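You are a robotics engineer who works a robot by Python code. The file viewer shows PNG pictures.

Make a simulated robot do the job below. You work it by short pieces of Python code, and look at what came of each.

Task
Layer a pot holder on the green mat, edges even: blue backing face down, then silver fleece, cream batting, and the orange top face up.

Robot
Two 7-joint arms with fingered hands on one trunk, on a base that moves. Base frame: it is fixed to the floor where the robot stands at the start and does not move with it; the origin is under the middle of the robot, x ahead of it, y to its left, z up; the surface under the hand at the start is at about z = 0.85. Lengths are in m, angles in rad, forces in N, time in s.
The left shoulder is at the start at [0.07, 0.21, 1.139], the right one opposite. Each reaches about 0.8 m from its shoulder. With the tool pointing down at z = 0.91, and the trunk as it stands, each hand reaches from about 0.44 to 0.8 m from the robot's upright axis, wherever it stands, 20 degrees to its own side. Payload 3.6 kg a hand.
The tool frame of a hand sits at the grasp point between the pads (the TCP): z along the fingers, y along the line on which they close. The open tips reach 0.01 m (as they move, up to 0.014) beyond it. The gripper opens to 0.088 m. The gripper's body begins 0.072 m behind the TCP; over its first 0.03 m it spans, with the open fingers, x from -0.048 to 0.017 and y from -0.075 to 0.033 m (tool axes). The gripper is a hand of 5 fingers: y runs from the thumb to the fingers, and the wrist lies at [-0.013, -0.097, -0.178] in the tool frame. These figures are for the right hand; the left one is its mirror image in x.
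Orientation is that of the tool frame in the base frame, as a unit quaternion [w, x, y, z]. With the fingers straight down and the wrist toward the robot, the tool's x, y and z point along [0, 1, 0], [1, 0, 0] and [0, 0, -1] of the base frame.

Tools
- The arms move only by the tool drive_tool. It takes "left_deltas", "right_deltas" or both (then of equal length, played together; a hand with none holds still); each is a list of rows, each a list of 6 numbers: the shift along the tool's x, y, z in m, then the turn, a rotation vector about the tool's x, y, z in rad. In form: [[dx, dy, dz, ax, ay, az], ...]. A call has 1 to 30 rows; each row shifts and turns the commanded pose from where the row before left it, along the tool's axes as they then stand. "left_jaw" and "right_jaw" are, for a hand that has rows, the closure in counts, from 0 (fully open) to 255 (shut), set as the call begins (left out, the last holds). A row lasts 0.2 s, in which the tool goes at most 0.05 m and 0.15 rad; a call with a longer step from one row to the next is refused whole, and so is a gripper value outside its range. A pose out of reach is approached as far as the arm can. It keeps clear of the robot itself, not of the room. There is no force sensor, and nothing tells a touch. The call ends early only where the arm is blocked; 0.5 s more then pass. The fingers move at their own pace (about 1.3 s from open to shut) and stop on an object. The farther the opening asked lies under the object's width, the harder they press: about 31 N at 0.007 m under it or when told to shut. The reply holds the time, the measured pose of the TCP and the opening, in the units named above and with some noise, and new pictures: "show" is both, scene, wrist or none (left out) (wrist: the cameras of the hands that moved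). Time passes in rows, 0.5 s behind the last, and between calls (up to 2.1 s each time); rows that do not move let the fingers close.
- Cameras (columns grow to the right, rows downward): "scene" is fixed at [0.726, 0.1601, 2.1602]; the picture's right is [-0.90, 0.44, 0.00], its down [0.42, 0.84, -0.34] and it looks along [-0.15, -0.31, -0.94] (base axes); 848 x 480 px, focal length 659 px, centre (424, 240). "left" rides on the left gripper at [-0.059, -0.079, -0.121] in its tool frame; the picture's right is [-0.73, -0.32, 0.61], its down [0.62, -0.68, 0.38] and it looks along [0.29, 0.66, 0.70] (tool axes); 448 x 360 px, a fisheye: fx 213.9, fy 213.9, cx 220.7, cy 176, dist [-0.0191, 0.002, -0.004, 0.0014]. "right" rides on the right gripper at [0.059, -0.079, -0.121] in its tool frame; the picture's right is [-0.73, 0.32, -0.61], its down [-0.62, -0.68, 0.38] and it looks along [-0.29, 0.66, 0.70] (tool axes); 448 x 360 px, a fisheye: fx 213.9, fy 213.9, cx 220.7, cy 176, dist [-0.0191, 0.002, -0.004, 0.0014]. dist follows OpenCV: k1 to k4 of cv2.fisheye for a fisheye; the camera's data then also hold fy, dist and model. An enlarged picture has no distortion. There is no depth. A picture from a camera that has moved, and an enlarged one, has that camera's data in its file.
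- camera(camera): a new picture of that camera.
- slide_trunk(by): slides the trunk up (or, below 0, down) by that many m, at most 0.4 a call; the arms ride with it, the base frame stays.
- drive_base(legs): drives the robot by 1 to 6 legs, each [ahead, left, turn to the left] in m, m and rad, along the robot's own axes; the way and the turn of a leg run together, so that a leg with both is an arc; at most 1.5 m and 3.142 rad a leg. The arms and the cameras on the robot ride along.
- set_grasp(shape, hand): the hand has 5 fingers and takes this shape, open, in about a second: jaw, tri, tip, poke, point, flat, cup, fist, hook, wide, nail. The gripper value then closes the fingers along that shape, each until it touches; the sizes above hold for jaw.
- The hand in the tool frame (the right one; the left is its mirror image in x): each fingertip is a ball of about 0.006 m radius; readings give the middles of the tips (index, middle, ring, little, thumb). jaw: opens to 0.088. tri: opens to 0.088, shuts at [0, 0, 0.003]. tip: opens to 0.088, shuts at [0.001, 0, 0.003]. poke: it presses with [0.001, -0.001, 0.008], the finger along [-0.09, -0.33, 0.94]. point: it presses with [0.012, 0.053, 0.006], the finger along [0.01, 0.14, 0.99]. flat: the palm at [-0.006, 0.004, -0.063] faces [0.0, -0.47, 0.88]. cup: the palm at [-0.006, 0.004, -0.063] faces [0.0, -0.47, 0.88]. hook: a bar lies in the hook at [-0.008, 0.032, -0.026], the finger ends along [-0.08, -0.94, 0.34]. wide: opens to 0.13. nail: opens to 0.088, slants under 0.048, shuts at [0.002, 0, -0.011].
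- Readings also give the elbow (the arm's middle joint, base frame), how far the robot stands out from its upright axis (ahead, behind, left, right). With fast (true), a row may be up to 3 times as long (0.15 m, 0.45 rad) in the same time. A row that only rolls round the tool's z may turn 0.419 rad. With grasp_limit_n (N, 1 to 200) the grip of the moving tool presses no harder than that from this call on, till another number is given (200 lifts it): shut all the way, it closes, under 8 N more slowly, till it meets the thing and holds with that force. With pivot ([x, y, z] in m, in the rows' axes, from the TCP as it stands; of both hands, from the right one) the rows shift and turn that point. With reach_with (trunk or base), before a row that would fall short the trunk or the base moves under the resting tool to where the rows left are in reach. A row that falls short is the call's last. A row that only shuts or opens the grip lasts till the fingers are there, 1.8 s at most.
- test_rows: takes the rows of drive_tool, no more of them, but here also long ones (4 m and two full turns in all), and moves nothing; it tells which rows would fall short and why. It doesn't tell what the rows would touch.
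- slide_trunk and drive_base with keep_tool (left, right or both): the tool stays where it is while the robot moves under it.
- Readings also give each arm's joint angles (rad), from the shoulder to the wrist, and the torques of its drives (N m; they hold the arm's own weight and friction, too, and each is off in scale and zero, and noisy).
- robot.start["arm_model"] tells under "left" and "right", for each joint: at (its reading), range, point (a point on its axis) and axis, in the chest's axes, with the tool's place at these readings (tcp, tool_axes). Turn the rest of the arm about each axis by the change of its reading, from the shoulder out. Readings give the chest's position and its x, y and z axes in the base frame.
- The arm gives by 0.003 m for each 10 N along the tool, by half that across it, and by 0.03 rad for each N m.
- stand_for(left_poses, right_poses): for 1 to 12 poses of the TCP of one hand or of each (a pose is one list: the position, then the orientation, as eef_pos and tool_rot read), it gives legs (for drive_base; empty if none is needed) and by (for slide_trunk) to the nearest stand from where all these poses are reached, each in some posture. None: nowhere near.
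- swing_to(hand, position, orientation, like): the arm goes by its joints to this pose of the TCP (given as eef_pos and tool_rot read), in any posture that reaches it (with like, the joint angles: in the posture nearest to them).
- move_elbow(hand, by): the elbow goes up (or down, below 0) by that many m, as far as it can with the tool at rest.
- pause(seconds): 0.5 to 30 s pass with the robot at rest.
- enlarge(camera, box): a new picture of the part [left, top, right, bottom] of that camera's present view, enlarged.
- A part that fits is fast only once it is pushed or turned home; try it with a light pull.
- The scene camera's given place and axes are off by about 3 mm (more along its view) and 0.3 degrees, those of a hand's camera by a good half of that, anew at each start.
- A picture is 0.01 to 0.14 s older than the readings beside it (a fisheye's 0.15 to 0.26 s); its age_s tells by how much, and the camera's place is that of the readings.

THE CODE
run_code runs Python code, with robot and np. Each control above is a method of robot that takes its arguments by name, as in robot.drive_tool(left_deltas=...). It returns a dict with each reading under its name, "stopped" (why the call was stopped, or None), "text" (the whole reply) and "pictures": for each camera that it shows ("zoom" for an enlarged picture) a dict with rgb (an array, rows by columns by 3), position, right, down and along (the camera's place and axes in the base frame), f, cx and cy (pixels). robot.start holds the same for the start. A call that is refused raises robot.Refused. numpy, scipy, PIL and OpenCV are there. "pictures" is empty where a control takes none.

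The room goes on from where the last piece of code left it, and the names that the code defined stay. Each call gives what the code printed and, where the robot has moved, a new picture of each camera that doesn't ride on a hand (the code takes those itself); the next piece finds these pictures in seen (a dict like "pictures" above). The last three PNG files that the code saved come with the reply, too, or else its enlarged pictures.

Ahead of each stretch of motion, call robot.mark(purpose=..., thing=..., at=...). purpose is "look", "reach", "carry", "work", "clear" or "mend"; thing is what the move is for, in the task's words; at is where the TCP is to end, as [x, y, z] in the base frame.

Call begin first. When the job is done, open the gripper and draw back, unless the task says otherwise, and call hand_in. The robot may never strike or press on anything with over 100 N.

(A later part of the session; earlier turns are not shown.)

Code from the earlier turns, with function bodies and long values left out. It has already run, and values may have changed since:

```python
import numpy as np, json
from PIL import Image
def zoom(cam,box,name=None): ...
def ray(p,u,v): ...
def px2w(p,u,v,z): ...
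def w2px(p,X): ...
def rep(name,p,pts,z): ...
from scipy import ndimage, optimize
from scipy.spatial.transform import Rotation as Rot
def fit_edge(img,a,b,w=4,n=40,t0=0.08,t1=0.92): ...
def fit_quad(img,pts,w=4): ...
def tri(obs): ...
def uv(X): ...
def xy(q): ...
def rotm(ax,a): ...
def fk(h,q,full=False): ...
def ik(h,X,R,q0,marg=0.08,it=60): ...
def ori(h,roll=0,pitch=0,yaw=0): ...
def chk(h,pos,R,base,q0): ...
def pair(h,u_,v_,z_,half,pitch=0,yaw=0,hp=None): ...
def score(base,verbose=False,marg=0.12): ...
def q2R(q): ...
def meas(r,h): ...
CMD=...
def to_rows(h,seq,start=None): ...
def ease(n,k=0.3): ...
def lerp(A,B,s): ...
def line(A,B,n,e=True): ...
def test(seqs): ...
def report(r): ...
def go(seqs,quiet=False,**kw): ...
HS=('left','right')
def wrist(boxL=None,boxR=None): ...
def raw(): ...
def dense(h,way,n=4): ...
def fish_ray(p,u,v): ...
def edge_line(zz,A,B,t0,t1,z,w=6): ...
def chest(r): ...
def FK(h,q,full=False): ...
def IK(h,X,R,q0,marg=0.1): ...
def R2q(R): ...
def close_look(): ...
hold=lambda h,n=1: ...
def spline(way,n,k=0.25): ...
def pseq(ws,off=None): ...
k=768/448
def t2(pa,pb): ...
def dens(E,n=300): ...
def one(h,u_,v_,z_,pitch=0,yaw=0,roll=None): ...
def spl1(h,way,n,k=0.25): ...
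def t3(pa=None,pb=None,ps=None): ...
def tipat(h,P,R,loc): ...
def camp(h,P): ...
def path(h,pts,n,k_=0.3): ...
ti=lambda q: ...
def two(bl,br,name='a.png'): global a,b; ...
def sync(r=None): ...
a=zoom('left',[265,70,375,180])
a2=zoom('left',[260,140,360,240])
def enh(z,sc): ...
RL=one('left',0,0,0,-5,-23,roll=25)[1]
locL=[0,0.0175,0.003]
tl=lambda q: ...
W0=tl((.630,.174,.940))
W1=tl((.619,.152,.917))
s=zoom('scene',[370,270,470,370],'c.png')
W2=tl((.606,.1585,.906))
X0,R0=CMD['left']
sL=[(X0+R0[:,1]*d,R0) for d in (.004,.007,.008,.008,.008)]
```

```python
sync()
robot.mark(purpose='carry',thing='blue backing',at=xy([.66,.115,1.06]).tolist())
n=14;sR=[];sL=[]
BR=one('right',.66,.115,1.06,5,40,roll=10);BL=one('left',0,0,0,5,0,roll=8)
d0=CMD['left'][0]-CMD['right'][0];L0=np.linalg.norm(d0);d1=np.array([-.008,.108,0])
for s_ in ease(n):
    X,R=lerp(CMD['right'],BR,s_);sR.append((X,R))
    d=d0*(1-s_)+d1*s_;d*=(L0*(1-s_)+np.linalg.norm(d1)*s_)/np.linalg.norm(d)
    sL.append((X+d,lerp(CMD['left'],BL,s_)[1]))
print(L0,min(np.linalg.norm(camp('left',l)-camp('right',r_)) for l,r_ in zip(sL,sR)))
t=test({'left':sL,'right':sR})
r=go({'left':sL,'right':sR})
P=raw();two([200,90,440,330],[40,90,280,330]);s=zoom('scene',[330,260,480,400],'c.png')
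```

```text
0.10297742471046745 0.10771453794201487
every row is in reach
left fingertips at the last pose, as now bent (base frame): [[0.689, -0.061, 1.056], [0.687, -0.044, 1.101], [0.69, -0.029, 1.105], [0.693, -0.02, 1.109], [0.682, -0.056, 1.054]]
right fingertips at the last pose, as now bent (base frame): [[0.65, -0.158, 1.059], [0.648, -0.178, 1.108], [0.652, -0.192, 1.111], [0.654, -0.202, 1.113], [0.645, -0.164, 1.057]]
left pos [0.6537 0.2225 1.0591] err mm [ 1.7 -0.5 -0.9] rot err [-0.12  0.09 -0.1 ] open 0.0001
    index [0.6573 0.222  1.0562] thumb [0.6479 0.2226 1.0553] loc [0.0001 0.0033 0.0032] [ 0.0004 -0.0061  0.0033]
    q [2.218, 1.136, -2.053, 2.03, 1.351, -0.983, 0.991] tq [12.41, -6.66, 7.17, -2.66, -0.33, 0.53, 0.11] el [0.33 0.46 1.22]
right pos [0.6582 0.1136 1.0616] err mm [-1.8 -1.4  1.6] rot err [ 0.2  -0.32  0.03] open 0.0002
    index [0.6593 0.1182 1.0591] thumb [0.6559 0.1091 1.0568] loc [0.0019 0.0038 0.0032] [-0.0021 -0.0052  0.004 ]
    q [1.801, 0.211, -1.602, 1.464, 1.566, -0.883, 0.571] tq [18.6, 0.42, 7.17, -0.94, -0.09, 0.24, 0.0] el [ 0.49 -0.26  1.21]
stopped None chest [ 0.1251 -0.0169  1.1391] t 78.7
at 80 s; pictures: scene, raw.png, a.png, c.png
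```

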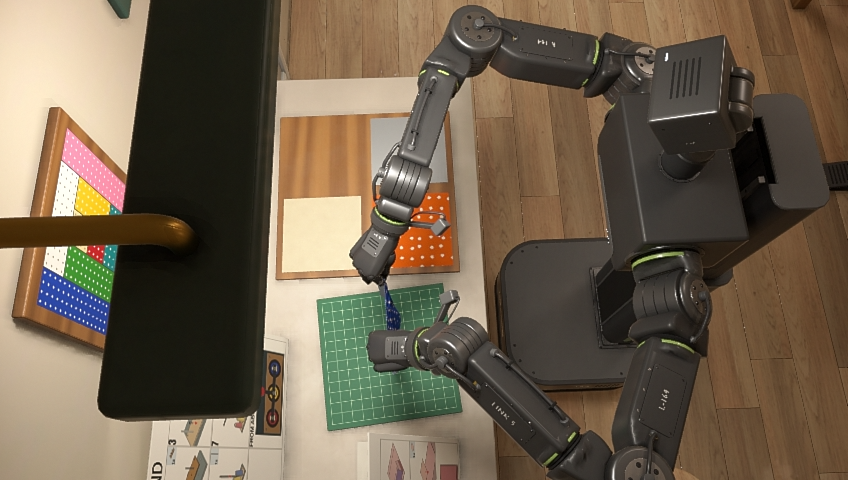

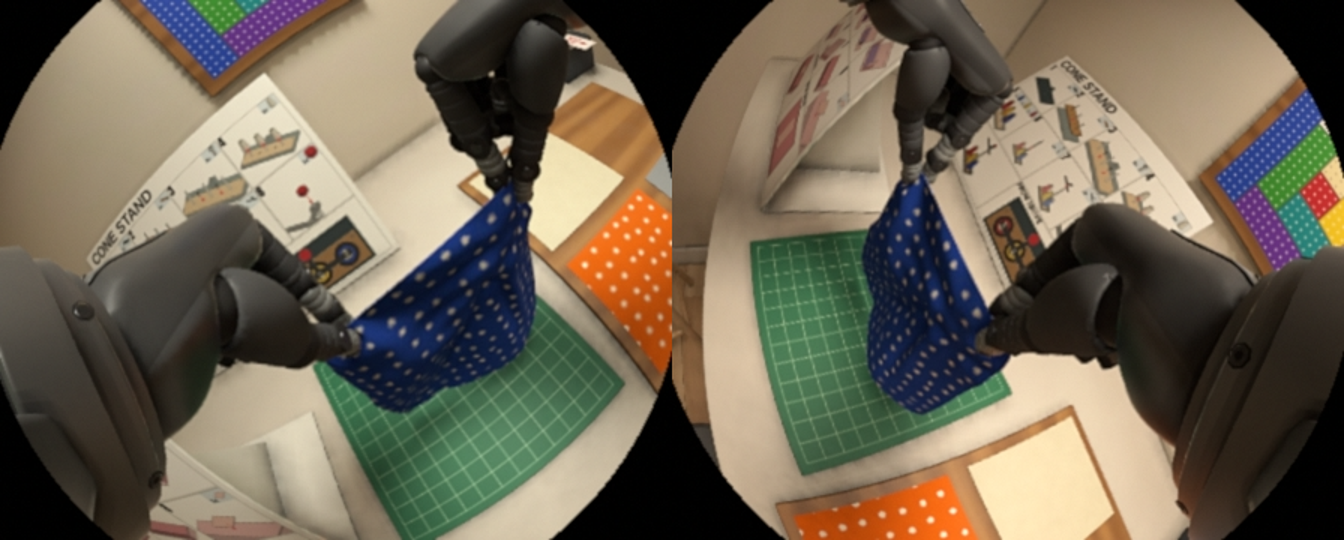

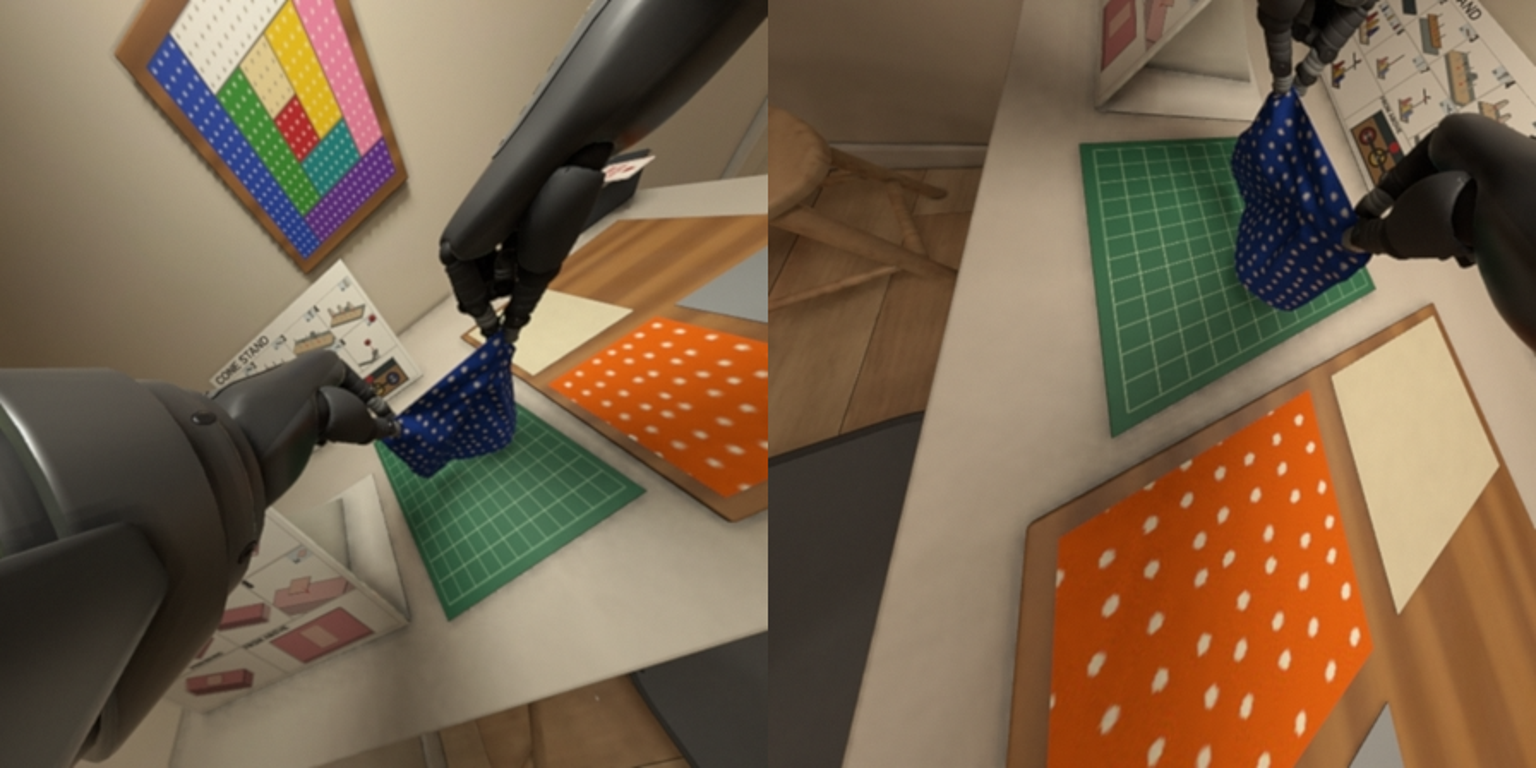

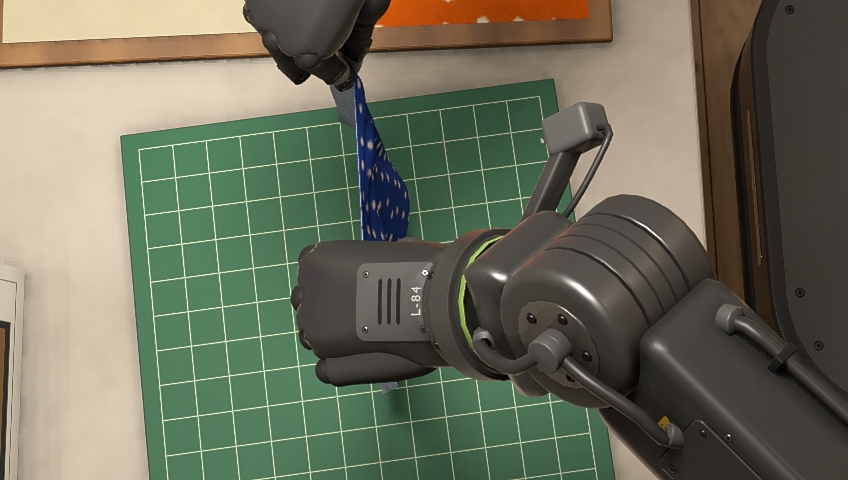

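```python
two([205,115,375,285],[105,110,275,280]);s=zoom('scene',[350,270,440,390],'c.png')
```

```text
at 80 s; pictures: a.png, c.png
```

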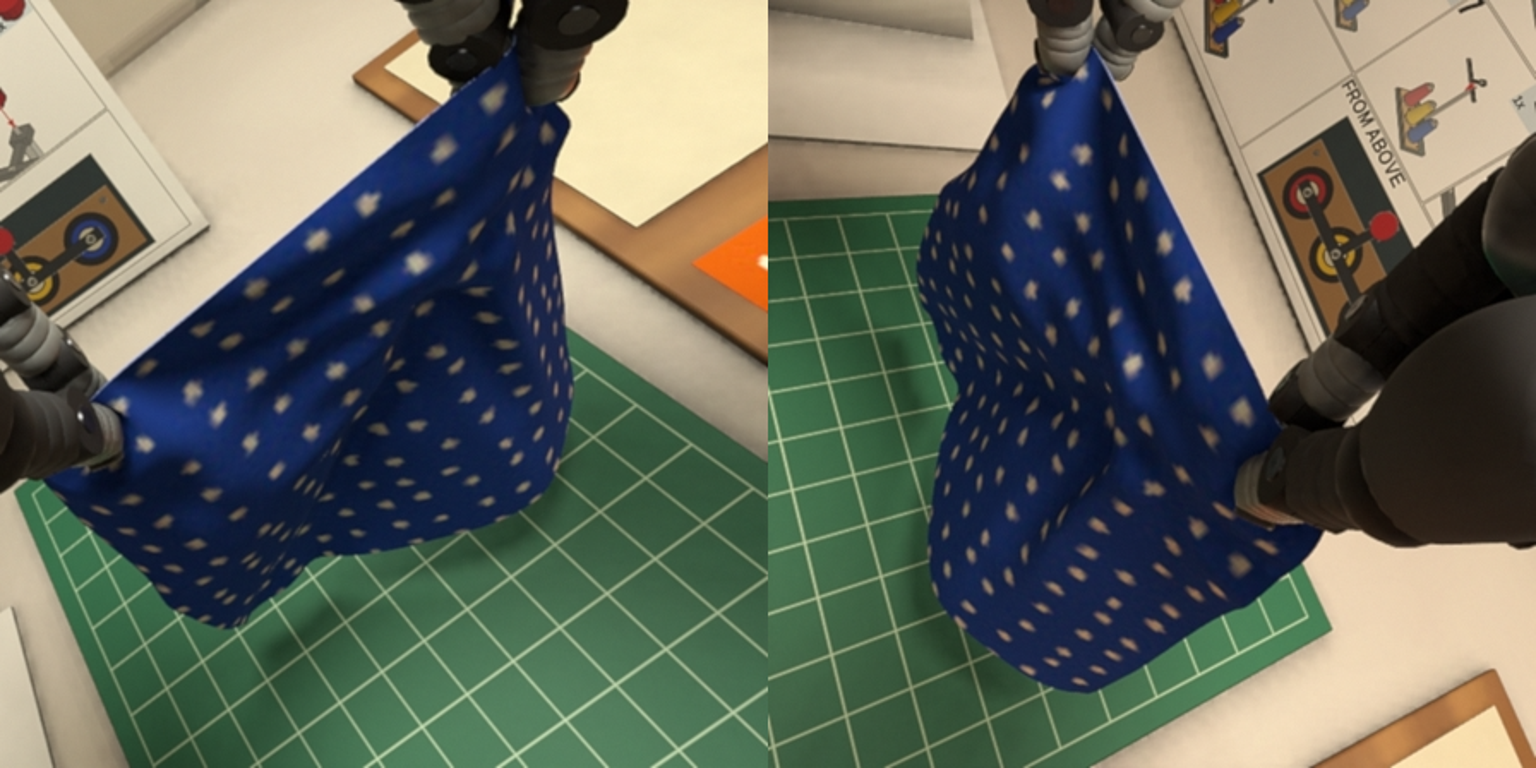

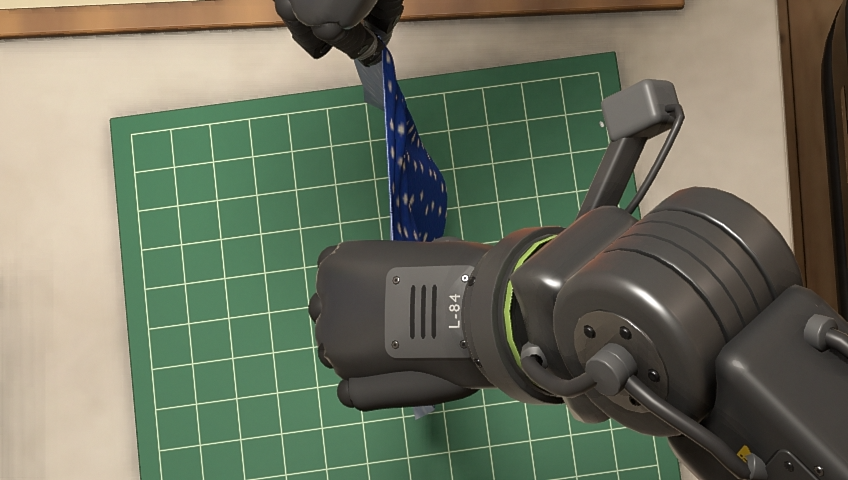

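```python
HB={'left':dict(roll=7,yaw=-5,s=1),'right':dict(roll=10,yaw=38,s=-1)}
def pseq2(ws,hp): return {h:[pair(h,*w,hp=hp) for w in ws] for h in HS}
def blend(seqs,m):
    # fade from the present commanded poses into the planned ones over m rows
    out={}
    for h,(s_,P0) in seqs.items():
        dX=CMD[h][0]-P0[0];dR=Rot.from_matrix(CMD[h][1]@P0[1].T).as_rotvec();out[h]=[]
        for i,(X,R) in enumerate(s_):
            w=max(0,1-(i+1)/m);out[h].append((X+dX*w,Rot.from_rotvec(dR*w).as_matrix()@R))
    return out
def plan(way,n,hp,m=5,k_=0.25):
    sq=pseq2(spline(way,n,k_),hp);return blend({h:(sq[h],pair(h,*way[0],hp=hp)) for h in HS},m)
vl=lambda u_:0.187+(u_-0.662)*0.093
way1=[(.656,.169,1.06,.0545,5,4.5),(.73,.188,1.06,.0545,10,5.3),(.785,vl(.785),1.04,.0545,12,5.3)]
way2=[way1[-1],(.765,vl(.765),1.018,.0545,12,5.3),(.735,vl(.735),.995,.0545,13,5.3),(.70,vl(.70),.962,.0545,15,5.3),(.65,vl(.65),.917,.0545,18,5.3),(.61,vl(.61),.885,.0545,20,5.3)]
s1=plan(way1,9,HB);s2=pseq2(spline(way2,18),HB)
t=test({h:s1[h]+s2[h]+[pair(h,.585,vl(.585),.868,.0545,20,5.3,hp=HB)] for h in HS})
cp,cR=chest(r);q=np.array(r['left_joint angles'])
for X,R in s2['left'][::3]:
    q,e=IK('left',X,R,q);print(X.round(3),FK('left',q,True)[2][[3,5,6]].round(3).tolist())
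```

```text
every row is in reach
left fingertips at the last pose, as now bent (base frame): [[0.629, -0.022, 0.866], [0.613, -0.001, 0.912], [0.616, 0.013, 0.916], [0.618, 0.024, 0.918], [0.622, -0.017, 0.862]]
right fingertips at the last pose, as now bent (base frame): [[0.591, -0.12, 0.867], [0.577, -0.133, 0.916], [0.579, -0.147, 0.922], [0.58, -0.157, 0.926], [0.587, -0.127, 0.865]]
[0.777 0.252 1.037] [[0.395, 0.427, 1.145], [0.646, 0.283, 1.188], [0.687, 0.279, 1.152]]
[0.753 0.25  1.012] [[0.38, 0.44, 1.12], [0.622, 0.281, 1.164], [0.663, 0.276, 1.128]]
[0.716 0.247 0.982] [[0.351, 0.457, 1.101], [0.58, 0.277, 1.13], [0.623, 0.273, 1.095]]
[0.682 0.244 0.95 ] [[0.323, 0.469, 1.082], [0.541, 0.273, 1.093], [0.584, 0.269, 1.06]]
[0.647 0.24  0.918] [[0.295, 0.477, 1.068], [0.5, 0.269, 1.056], [0.545, 0.265, 1.025]]
[0.614 0.237 0.892] [[0.269, 0.482, 1.057], [0.464, 0.266, 1.026], [0.51, 0.262, 0.996]]
at 80 s; pictures: scene
```

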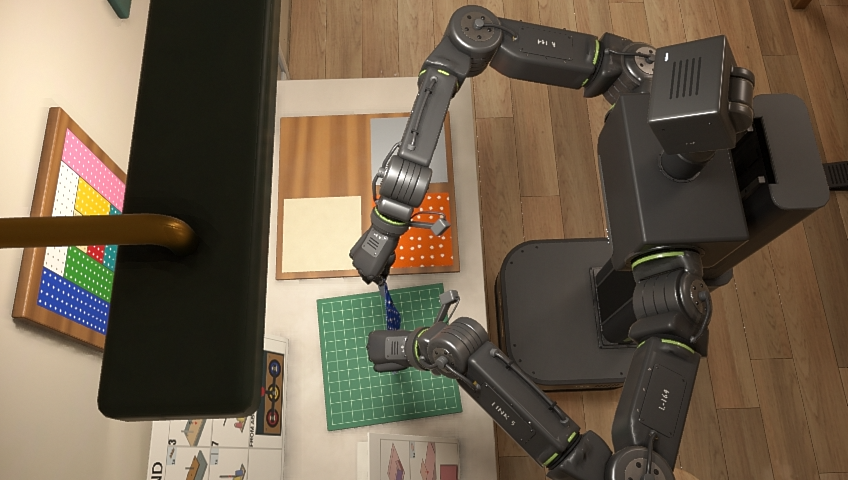

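```python
robot.mark(purpose='carry',thing='blue backing',at=xy(s2['right'][-1][0]).tolist())
r=go({h:s1[h]+s2[h] for h in HS})
P=raw();s=zoom('scene',[310,270,480,440],'c.png')
```

```text
left pos [0.6052 0.2367 0.8841] err mm [ 0.2  0.3 -0.9] rot err [-0.04  0.44  0.16] open 0.0001
    index [0.6079 0.2331 0.8827] thumb [0.6024 0.2379 0.8799] loc [-0.0034  0.0021  0.0025] [ 0.0014 -0.004   0.0029]
    q [1.669, 1.318, -2.15, 2.309, 0.131, -0.873, 1.688] tq [10.23, -0.13, 6.32, 0.38, -0.38, 0.23, 0.06] el [0.29 0.48 1.13]
right pos [0.6135 0.1269 0.886 ] err mm [-1.6 -1.   1. ] rot err [ 0.05 -0.18 -0.15] open 0.0002
    index [0.6146 0.129  0.8836] thumb [0.6132 0.1217 0.8815] loc [0.0008 0.0015 0.0029] [-0.0033 -0.0049  0.0034]
    q [1.501, 0.188, -1.834, 1.777, 0.51, -0.867, 1.285] tq [16.77, 0.64, 7.02, 0.3, -0.44, -0.02, 0.02] el [ 0.5  -0.26  1.11]
stopped None chest [ 0.1246 -0.0168  1.1388] t 85.4
at 86 s; pictures: scene, raw.png, c.png
```

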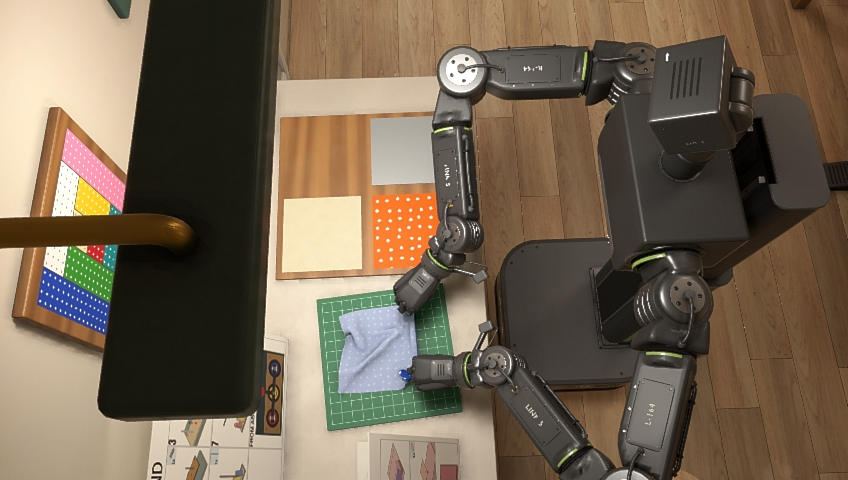

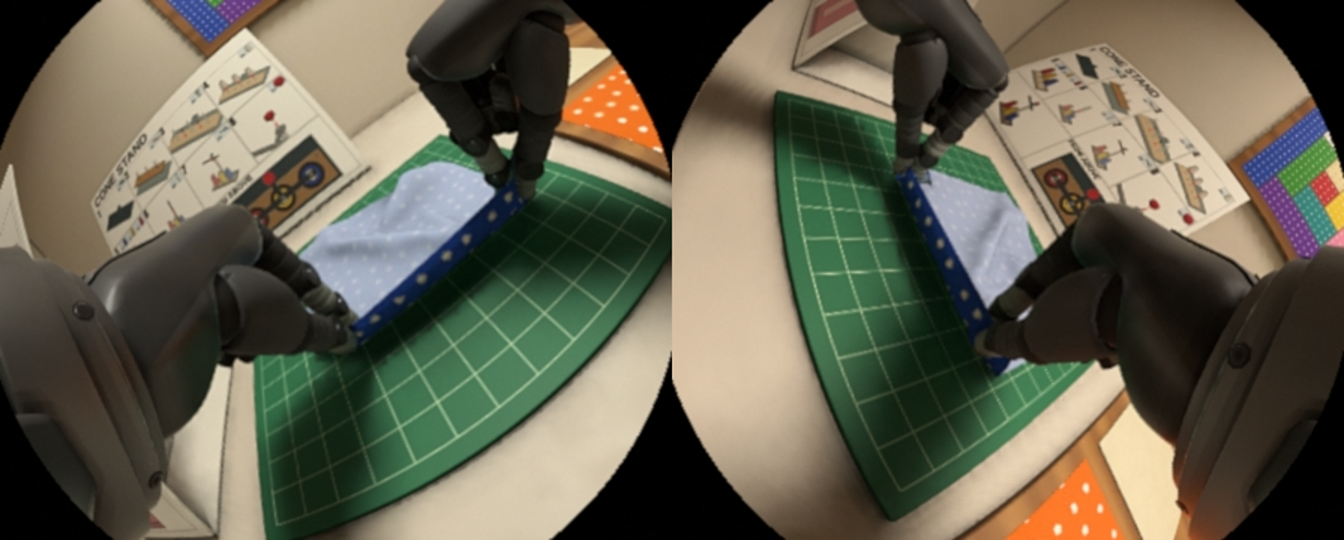

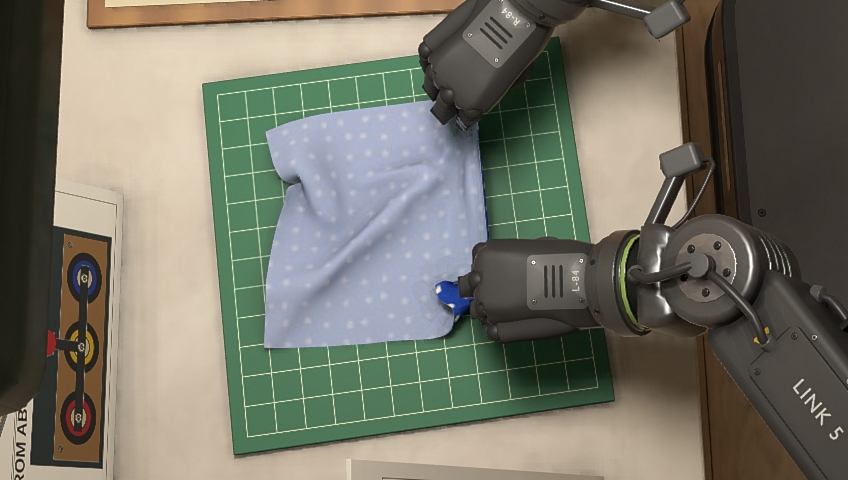

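```python
for q in [(265,348),(266,130),(300,180),(440,338),(425,100)]: print(uv(px2w(s,*q,.855)))
two([190,140,300,250],[130,80,220,170]);s=zoom('scene',[330,295,430,400],'c.png')
```

```text
[0.7588 0.2748 0.855 ]
[0.7579 0.1217 0.855 ]
[0.7339 0.159  0.855 ]
[0.6383 0.2735 0.855 ]
[0.6436 0.1047 0.855 ]
at 86 s; pictures: a.png, c.png
```

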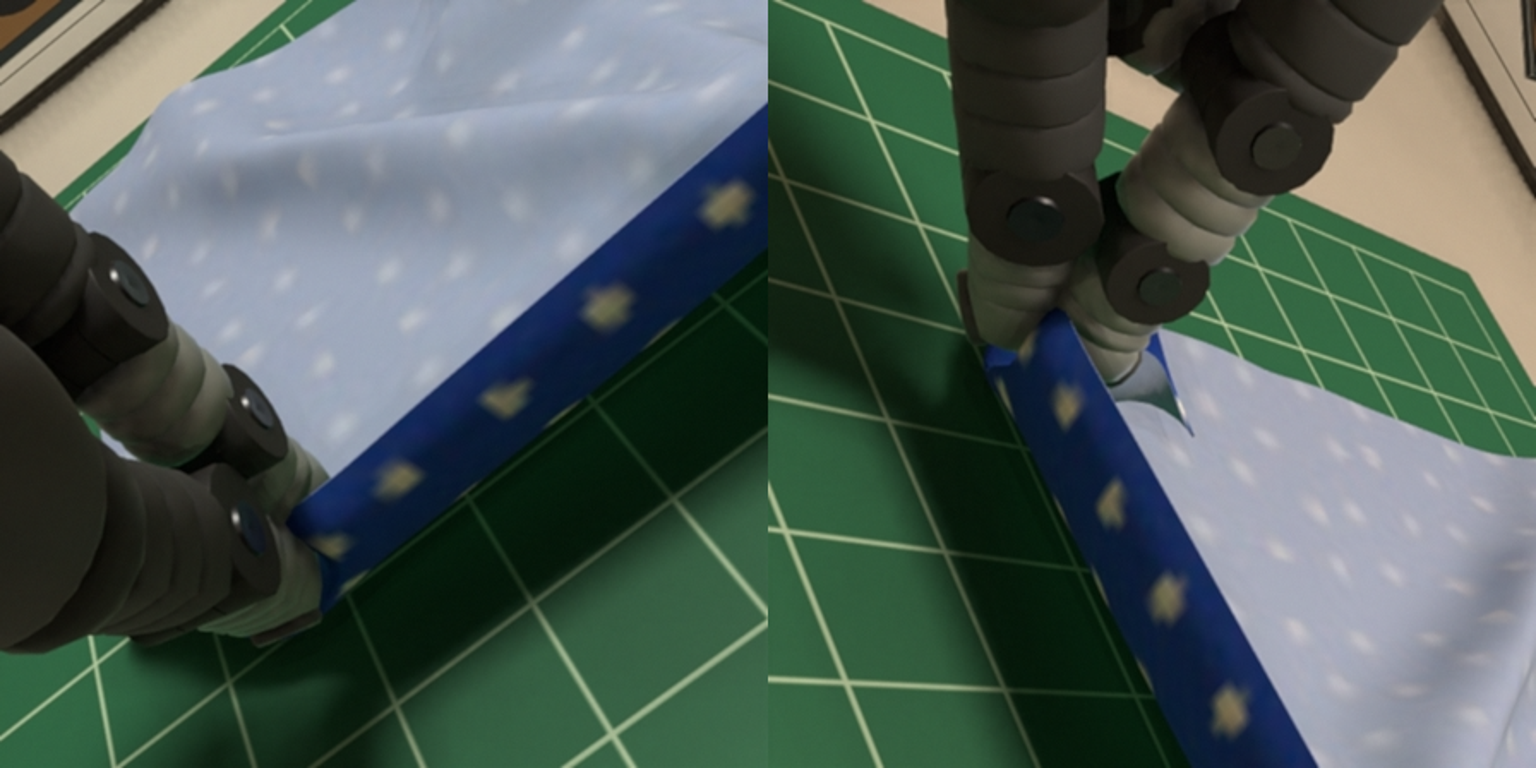

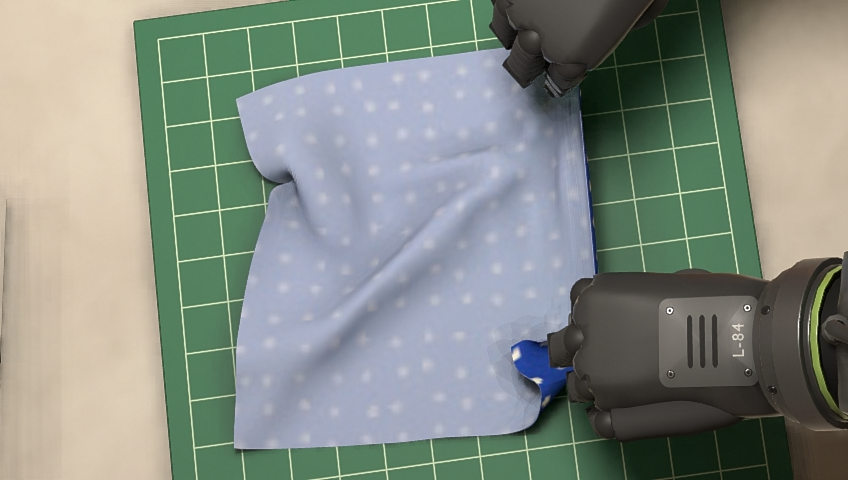

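```python
way3=[way2[-1],(.595,vl(.595)+.002,.874,.0545,10,5.3),(.586,vl(.586)+.003,.8675,.0545,0,5.3)]
s3=plan(way3,6,HB)
robot.mark(purpose='carry',thing='blue backing',at=xy(s3['right'][-1][0]).tolist())
r=go(s3)
RL=one('left',0,0,0,-8,0,roll=4)[1];locL=[0,0.0205,0.003]
tl=lambda q:tipat('left',q,RL,locL)
X,R=meas(r,'left');I0=X+R@np.array(r['left_fingertips'][0]);print(I0)
A=tl((I0[0]+.002,I0[1],.8638))
sL=line(CMD['left'],A,3,False);pts=[tl(q)[0] for q in [(.582,.250,.8636),(.574,.268,.8634)]]
t=test({'left':sL+[(q,RL) for q in pts]})
robot.mark(purpose='work',thing='blue backing',at=xy(pts[-1]).tolist())
r=go({'left':sL},left_jaw=170,quiet=True)
r=go({'left':path('left',pts,7)})
two([170,130,300,260],[90,70,210,190]);s=zoom('scene',[330,295,450,400],'c.png')
```

```text
left pos [0.5814 0.2374 0.867 ] err mm [ 0.4  0.2 -0.5] rot err [ 0.03  0.03 -0.22] open 0.0001
    index [0.5835 0.2338 0.8649] thumb [0.5786 0.2388 0.864 ] loc [-0.0034  0.0021  0.0025] [ 0.0017 -0.0028  0.0028]
    q [1.799, 1.283, -2.173, 2.238, 0.749, -0.852, 1.344] tq [10.28, -2.46, 6.02, -0.42, -0.07, 0.32, 0.05] el [0.3  0.48 1.15]
right pos [0.5885 0.128  0.8701] err mm [-2.5 -0.7  2.6] rot err [ 0.43  0.03 -0.3 ] open 0.0002
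    index [0.5888 0.1299 0.8674] thumb [0.5868 0.1227 0.8661] loc [0.0008 0.0015 0.0029] [-0.0033 -0.0049  0.0034]
    q [1.553, 0.159, -1.845, 1.656, 1.054, -0.75, 1.072] tq [16.89, 0.38, 6.99, -0.19, -0.23, 0.15, -0.01] el [ 0.5  -0.25  1.12]
stopped None chest [ 0.1257 -0.0157  1.1362] t 87.6
[0.5835 0.2338 0.8649]
every row is in reach
left fingertips at the last pose, as now bent (base frame): [[0.616, 0.019, 0.866], [0.625, 0.031, 0.917], [0.63, 0.044, 0.922], [0.634, 0.054, 0.925], [0.614, 0.026, 0.866]]
left pos [0.555  0.2679 0.8686] err mm [ 0.9 -1.  -0.6] rot err [ 0.12 -0.14 -0.37] open 0.0308
    index [0.5758 0.2661 0.863 ] thumb [0.5332 0.2682 0.8687] loc [-0.0007  0.0214  0.0028] [-0.0004 -0.0216  0.0029]
    q [1.868, 1.37, -2.18, 2.222, 1.012, -0.916, 1.037] tq [8.77, -1.67, 5.01, -1.25, -0.09, -0.04, 0.01] el [0.28 0.49 1.14]
right pos [0.5884 0.128  0.8705] err mm [-2.6 -0.7  3. ] rot err [ 0.31  0.05 -0.3 ] open 0.0002
    index [0.5886 0.13   0.8678] thumb [0.5866 0.1227 0.8666] loc [0.0008 0.0015 0.0029] [-0.0033 -0.0049  0.0034]
    q [1.553, 0.157, -1.845, 1.656, 1.054, -0.75, 1.072] tq [17.2, -0.45, 6.86, -0.38, -0.26, 0.1, 0.02] el [ 0.5  -0.25  1.12]
stopped None chest [ 0.1254 -0.0159  1.1362] t 90.8
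at 91 s; pictures: scene, a.png, c.png
```

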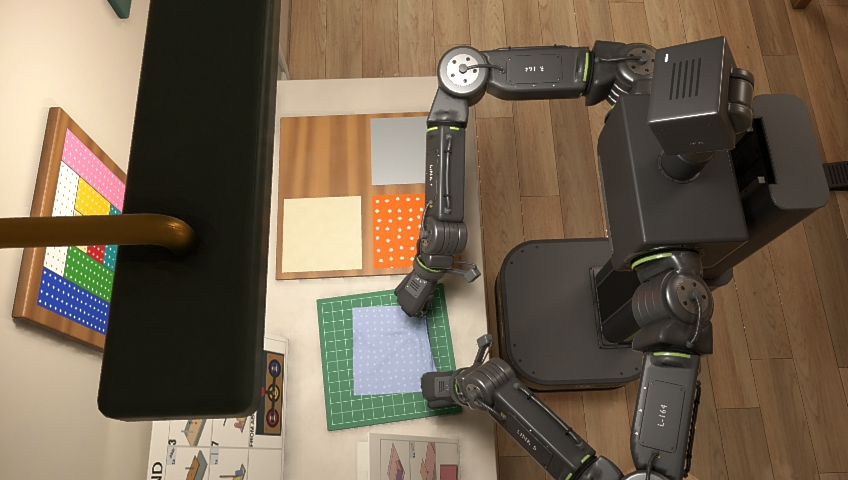

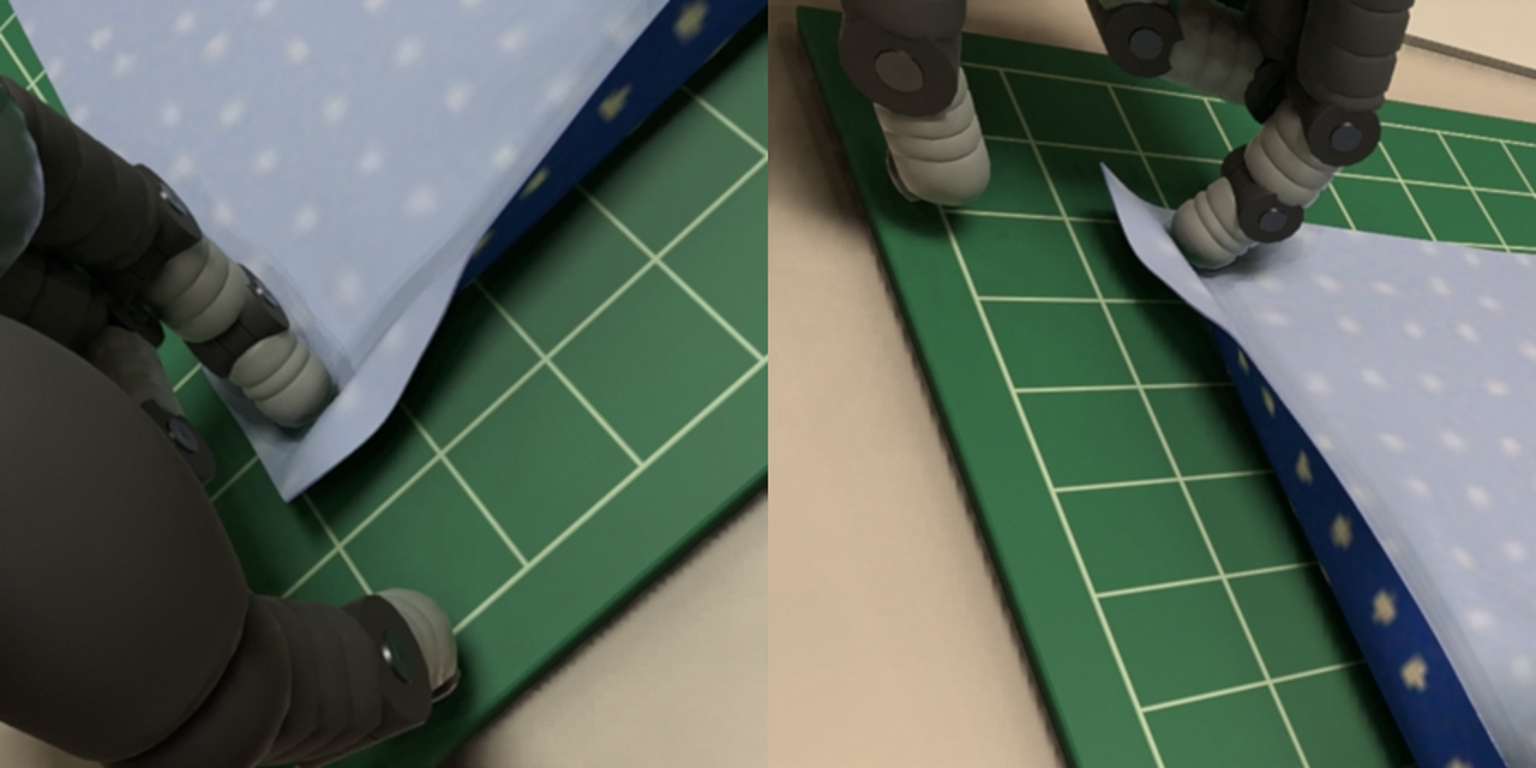

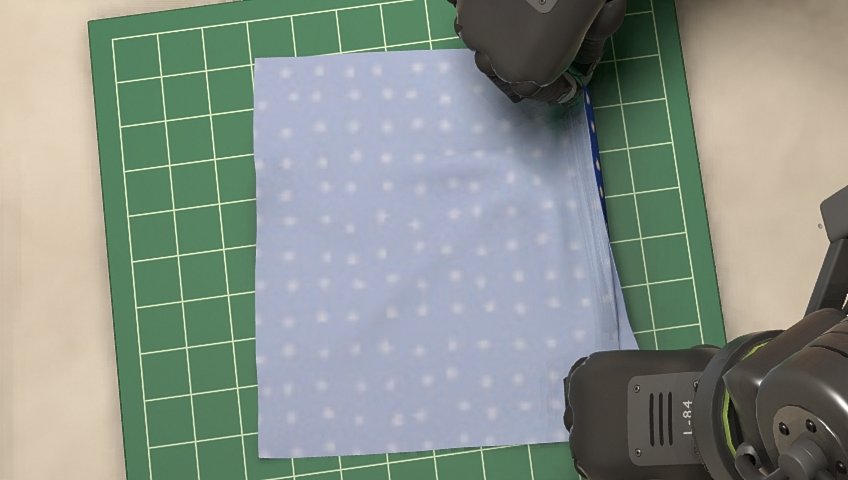

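```python
for q in [(255,58),(259,458),(470,48),(560,441)]: print(uv(px2w(s,*q,.855)))
RR=one('right',0,0,0,-8,30,roll=6)[1];locI=[0,0.0205,0.003]
tr=lambda q:tipat('right',q,RR,locI)
A=tr((.592,.131,.8645))
robot.mark(purpose='work',thing='blue backing',at=xy(tr((.568,.122,.863))[0]).tolist())
r=go({'right':line(CMD['right'],A,3,False)},right_jaw=170,quiet=True)
sR=path('right',[tr((.580,.126,.8625))[0],tr((.568,.122,.8622))[0]],6)
sL=path('left',[tl((.567,.269,.8634))[0]],6)
r=go({'left':sL,'right':sR})
two([170,100,400,330],[70,70,280,280]);s=zoom('scene',[330,285,460,405],'c.png')
```

```text
[0.7295 0.1056 0.855 ]
[0.7293 0.2798 0.855 ]
[0.634  0.1053 0.855 ]
[0.6014 0.2785 0.855 ]
left pos [0.5482 0.271  0.869 ] err mm [ 1.1  1.1 -0.2] rot err [ 0.03 -0.06 -0.21] open 0.0288
    index [0.5686 0.2698 0.8619] thumb [0.5274 0.2722 0.8701] loc [-0.0001  0.0212  0.0042] [ 0.0005 -0.0208  0.0018]
    q [1.864, 1.396, -2.182, 2.243, 0.997, -0.922, 1.037] tq [7.68, -3.08, 4.68, 0.39, 0.31, 0.11, 0.08] el [0.27 0.49 1.15]
right pos [0.5508 0.1097 0.8705] err mm [-1.3 -0.3  2.5] rot err [ 0.15 -0.14 -0.06] open 0.0274
    index [0.5669 0.1226 0.8633] thumb [0.532  0.0969 0.8706] loc [0.0004 0.0214 0.0044] [ 0.0003 -0.0226  0.003 ]
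    q [1.606, 0.134, -1.864, 1.775, 1.084, -0.958, 1.265] tq [17.15, -0.3, 6.93, -0.23, -0.23, 0.05, 0.0] el [ 0.5  -0.25  1.14]
stopped None chest [ 0.1251 -0.0158  1.1375] t 93.6
at 94 s; pictures: scene, a.png, c.png
```

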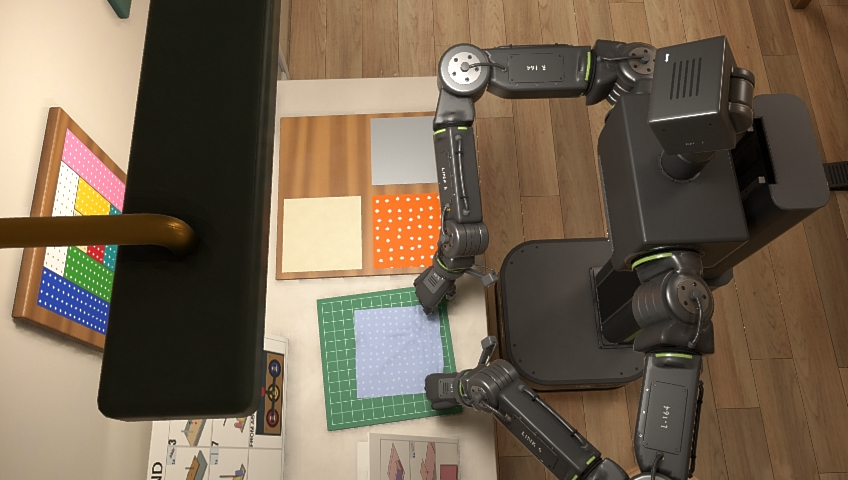

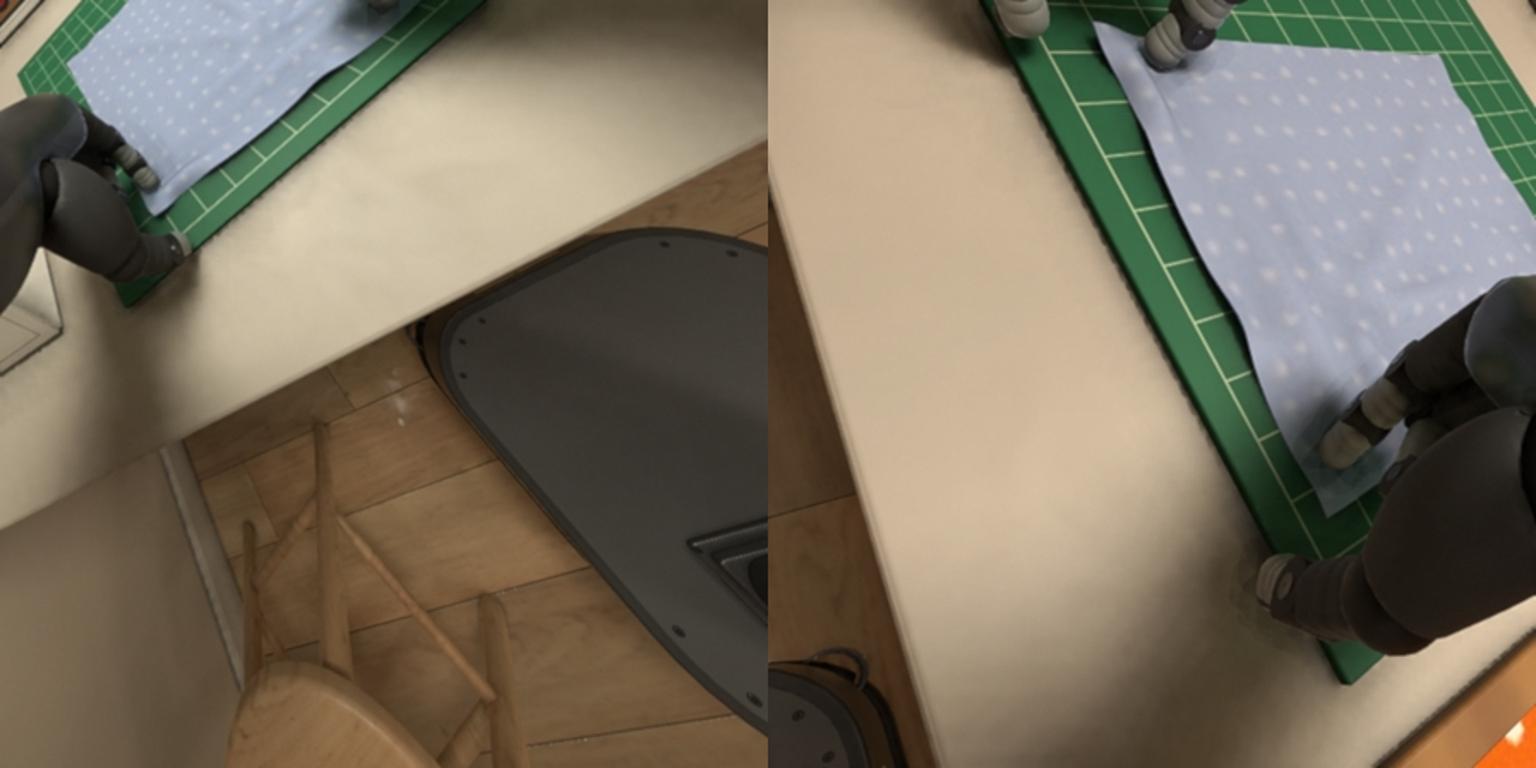

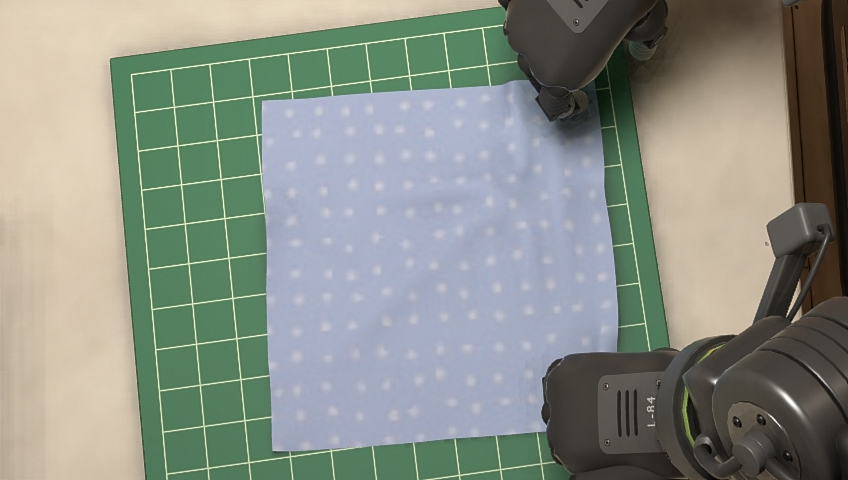

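```python
HT={'left':dict(roll=3,yaw=-13,s=1),'right':dict(roll=4,yaw=24,s=-1)}
up={h:(CMD[h][0]+[-.003,0,.03],CMD[h][1]) for h in HS}
def trip(u0,v0):
    return [(.56,.1,.93,.068,0,0),(.555,(v0+.1)/2,.935,.064,0,0),(u0+.005,v0+.05,.915,.062,0,0),(u0,v0,.89,.062,0,0),(u0,v0,.868,.062,0,0),(u0+.02,v0,.93,.06,0,0),(u0+.06,v0,1.0,.06,0,0),(u0+.08,v0+.04,1.05,.06,5,0),(.66,0,1.06,.06,8,0),(.72,.15,1.05,.06,8,0),(.74,.193,1.02,.06,8,0),(.66,.193,.94,.06,5,0),(.58,.193,.87,.06,0,0)]
sq=pseq2(trip(.545,-.2455),HT)
full={}
for h in HS:
    s_=[up[h]]
    for P_ in sq[h]: s_+=line(s_[-1],P_,2,False)
    full[h]=s_
t=test(full)
cp,cR=chest(r)
for h in HS:
    q=np.array(r[h+'_joint angles'])
    for P_ in sq[h]:
        q,e=IK(h,*P_,q);print(h,P_[0].round(3),q.round(2),round(e,3))
```

```text
every row is in reach
left fingertips at the last pose, as now bent (base frame): [[0.65, -0.014, 0.865], [0.637, 0.007, 0.909], [0.643, 0.021, 0.915], [0.648, 0.03, 0.92], [0.617, 0.011, 0.868]]
right fingertips at the last pose, as now bent (base frame): [[0.604, -0.112, 0.868], [0.58, -0.122, 0.911], [0.577, -0.137, 0.916], [0.576, -0.147, 0.921], [0.561, -0.112, 0.868]]
left [0.56  0.168 0.93 ] [ 1.44  1.19 -1.54  2.37  0.93 -1.16  1.1 ] 0.0
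left [ 0.555 -0.009  0.935] [ 1.75  0.5  -1.84  2.22  0.92 -1.28  1.67] 0.0
left [ 0.55  -0.134  0.915] [ 1.75  0.06 -1.87  1.9   0.97 -1.28  1.81] 0.0
left [ 0.545 -0.184  0.89 ] [ 1.65 -0.1  -1.86  1.73  0.93 -1.3   1.8 ] 0.0
left [ 0.545 -0.184  0.868] [ 1.57 -0.1  -1.86  1.71  0.86 -1.31  1.8 ] 0.0
left [ 0.565 -0.186  0.93 ] [ 1.75 -0.09 -1.83  1.68  1.05 -1.26  1.73] 0.0
left [ 0.605 -0.186  1.   ] [ 1.88 -0.07 -1.77  1.54  1.24 -1.23  1.53] 0.0
left [ 0.625 -0.146  1.05 ] [ 1.99  0.06 -1.76  1.64  1.24 -1.23  1.49] 0.0
left [0.66 0.06 1.06] [ 1.88  0.71 -1.66  1.99  1.13 -1.2   1.18] 0.0
left [0.72 0.21 1.05] [ 1.65  0.99 -1.43  1.77  1.23 -1.1   0.63] 0.0
left [0.74  0.253 1.02 ] [ 1.49  1.02 -1.32  1.66  1.23 -1.04  0.47] 0.0
left [0.66  0.253 0.94 ] [ 1.22  1.21 -1.25  1.98  1.07 -0.98  0.64] 0.0
left [0.58  0.253 0.87 ] [ 0.91  1.35 -1.16  2.19  0.92 -0.92  0.77] 0.0
right [0.56  0.032 0.93 ] [ 1.66  0.4  -1.77  2.09  0.92 -1.19  1.48] 0.0
right [ 0.555 -0.137  0.935] [ 1.46  1.03 -1.56  2.34  0.98 -1.12  1.04] 0.0
right [ 0.55  -0.258  0.915] [ 1.12  1.42 -1.27  2.3   1.15 -0.91  0.58] 0.0
right [ 0.545 -0.308  0.89 ] [ 0.84  1.53 -1.09  2.22  1.24 -0.75  0.38] 0.0
right [ 0.545 -0.308  0.868] [ 0.67  1.51 -0.98  2.2   1.18 -0.72  0.39] 0.0
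right [ 0.565 -0.306  0.93 ] [ 0.78  1.47 -0.85  2.18  1.35 -0.91  0.33] 0.0
right [ 0.605 -0.306  1.   ] [ 1.15  1.34 -0.97  2.03  1.48 -1.14  0.27] 0.0
right [ 0.625 -0.265  1.05 ] [ 1.45  1.24 -1.16  2.04  1.43 -1.16  0.4 ] 0.0
right [ 0.66 -0.06  1.06] [ 1.78  0.66 -1.54  1.93  1.18 -1.16  0.96] 0.0
right [0.72 0.09 1.05] [ 1.74  0.13 -1.56  1.37  1.14 -1.11  0.94] 0.0
right [0.74  0.133 1.02 ] [ 1.64 -0.04 -1.52  1.13  1.06 -1.09  0.87] 0.0
right [0.66  0.133 0.94 ] [ 1.55  0.06 -1.63  1.5   0.9  -1.14  1.2 ] 0.0
right [0.58  0.133 0.87 ] [ 1.43  0.07 -1.72  1.71  0.78 -1.2   1.42] 0.0
at 94 s; pictures: scene
```

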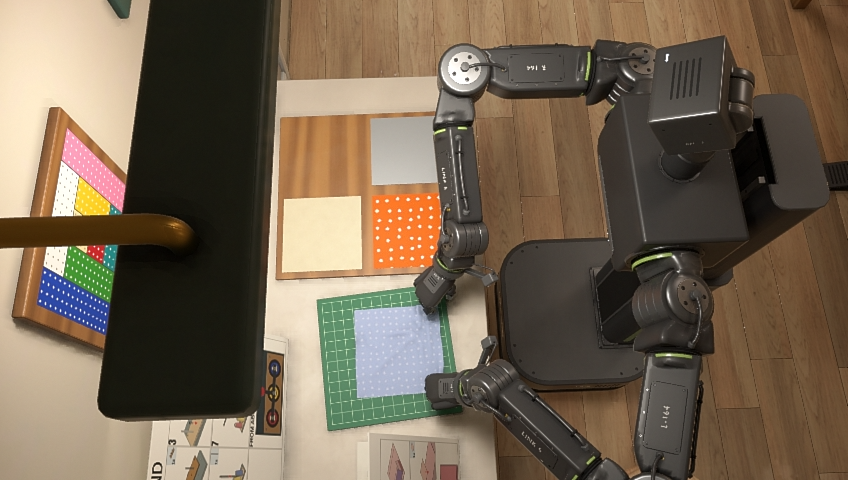

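```python
robot.mark(purpose='clear',thing='blue backing',at=xy(up['right'][0]).tolist())
r=go({h:line(CMD[h],(up[h][0]+[0,0,.005],up[h][1]),3) for h in HS},quiet=True)
robot.mark(purpose='reach',thing='silver fleece',at=xy([.545,-.308,.868]).tolist())
for h in HS: r=robot.set_grasp(shape='tri',hand=h)
way=[(.548,.19,.904,.078,0,0),(.555,.1,.925,.07,0,0),(.555,-.08,.93,.065,0,0),(.55,-.2,.912,.063,0,0),(.546,-.2455,.888,.063,0,0)]
sq=plan(way,15,HT,m=8)
t=test(sq)
r=go(sq,left_jaw=168,right_jaw=168)
print(r['left_fingertips'],r['right_fingertips'])
P=raw();s=zoom('scene',[330,285,460,415],'c.png')
```

```text
every row is in reach
left fingertips at the last pose, as now bent (base frame): [[0.461, -0.421, 0.884], [0.471, -0.411, 0.883], [0.436, -0.364, 0.932], [0.441, -0.355, 0.937], [0.386, -0.357, 0.886]]
right fingertips at the last pose, as now bent (base frame): [[0.423, -0.495, 0.885], [0.423, -0.509, 0.883], [0.368, -0.527, 0.932], [0.367, -0.537, 0.937], [0.325, -0.503, 0.886]]
left pos [ 0.5467 -0.1828  0.8869] err mm [ 0.7 -0.3 -1.1] rot err [ 0.1  -0.12  0.11] open 0.03
    index [ 0.5652 -0.1948  0.8841] thumb [ 0.5256 -0.1776  0.8838] loc [-0.0074  0.0207  0.0032] [ 0.0005 -0.0218  0.003 ]
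    q [1.632, -0.079, -1.859, 1.751, 0.904, -1.309, 1.805] tq [17.39, 2.2, 7.19, -1.54, -0.36, 0.18, 0.08] el [0.49 0.14 1.15]
right pos [ 0.5442 -0.3111  0.8876] err mm [-1.8 -2.6 -0.4] rot err [ 0.23 -0.18  0.2 ] open 0.0306
    index [ 0.5599 -0.2959  0.8858] thumb [ 0.5256 -0.3195  0.8846] loc [0.0073 0.0205 0.0024] [-0.0003 -0.0205  0.0029]
    q [1.803, 1.529, -2.082, 2.227, 1.218, -0.709, 0.415] tq [7.16, -2.18, 6.16, 0.47, -0.09, 0.29, -0.03] el [ 0.23 -0.54  1.13]
stopped None chest [ 0.1237 -0.0209  1.1393] t 101.1
[[-0.0074, 0.0207, 0.0032], [0.0081, 0.0213, 0.0036], [0.0218, -0.0061, -0.0473], [0.0304, -0.0074, -0.0518], [0.0005, -0.0218, 0.003]] [[0.0073, 0.0205, 0.0024], [-0.007, 0.0203, 0.0033], [-0.021, -0.0063, -0.0463], [-0.031, -0.0069, -0.0519], [-0.0003, -0.0205, 0.0029]]
at 101 s; pictures: scene, raw.png, c.png
```

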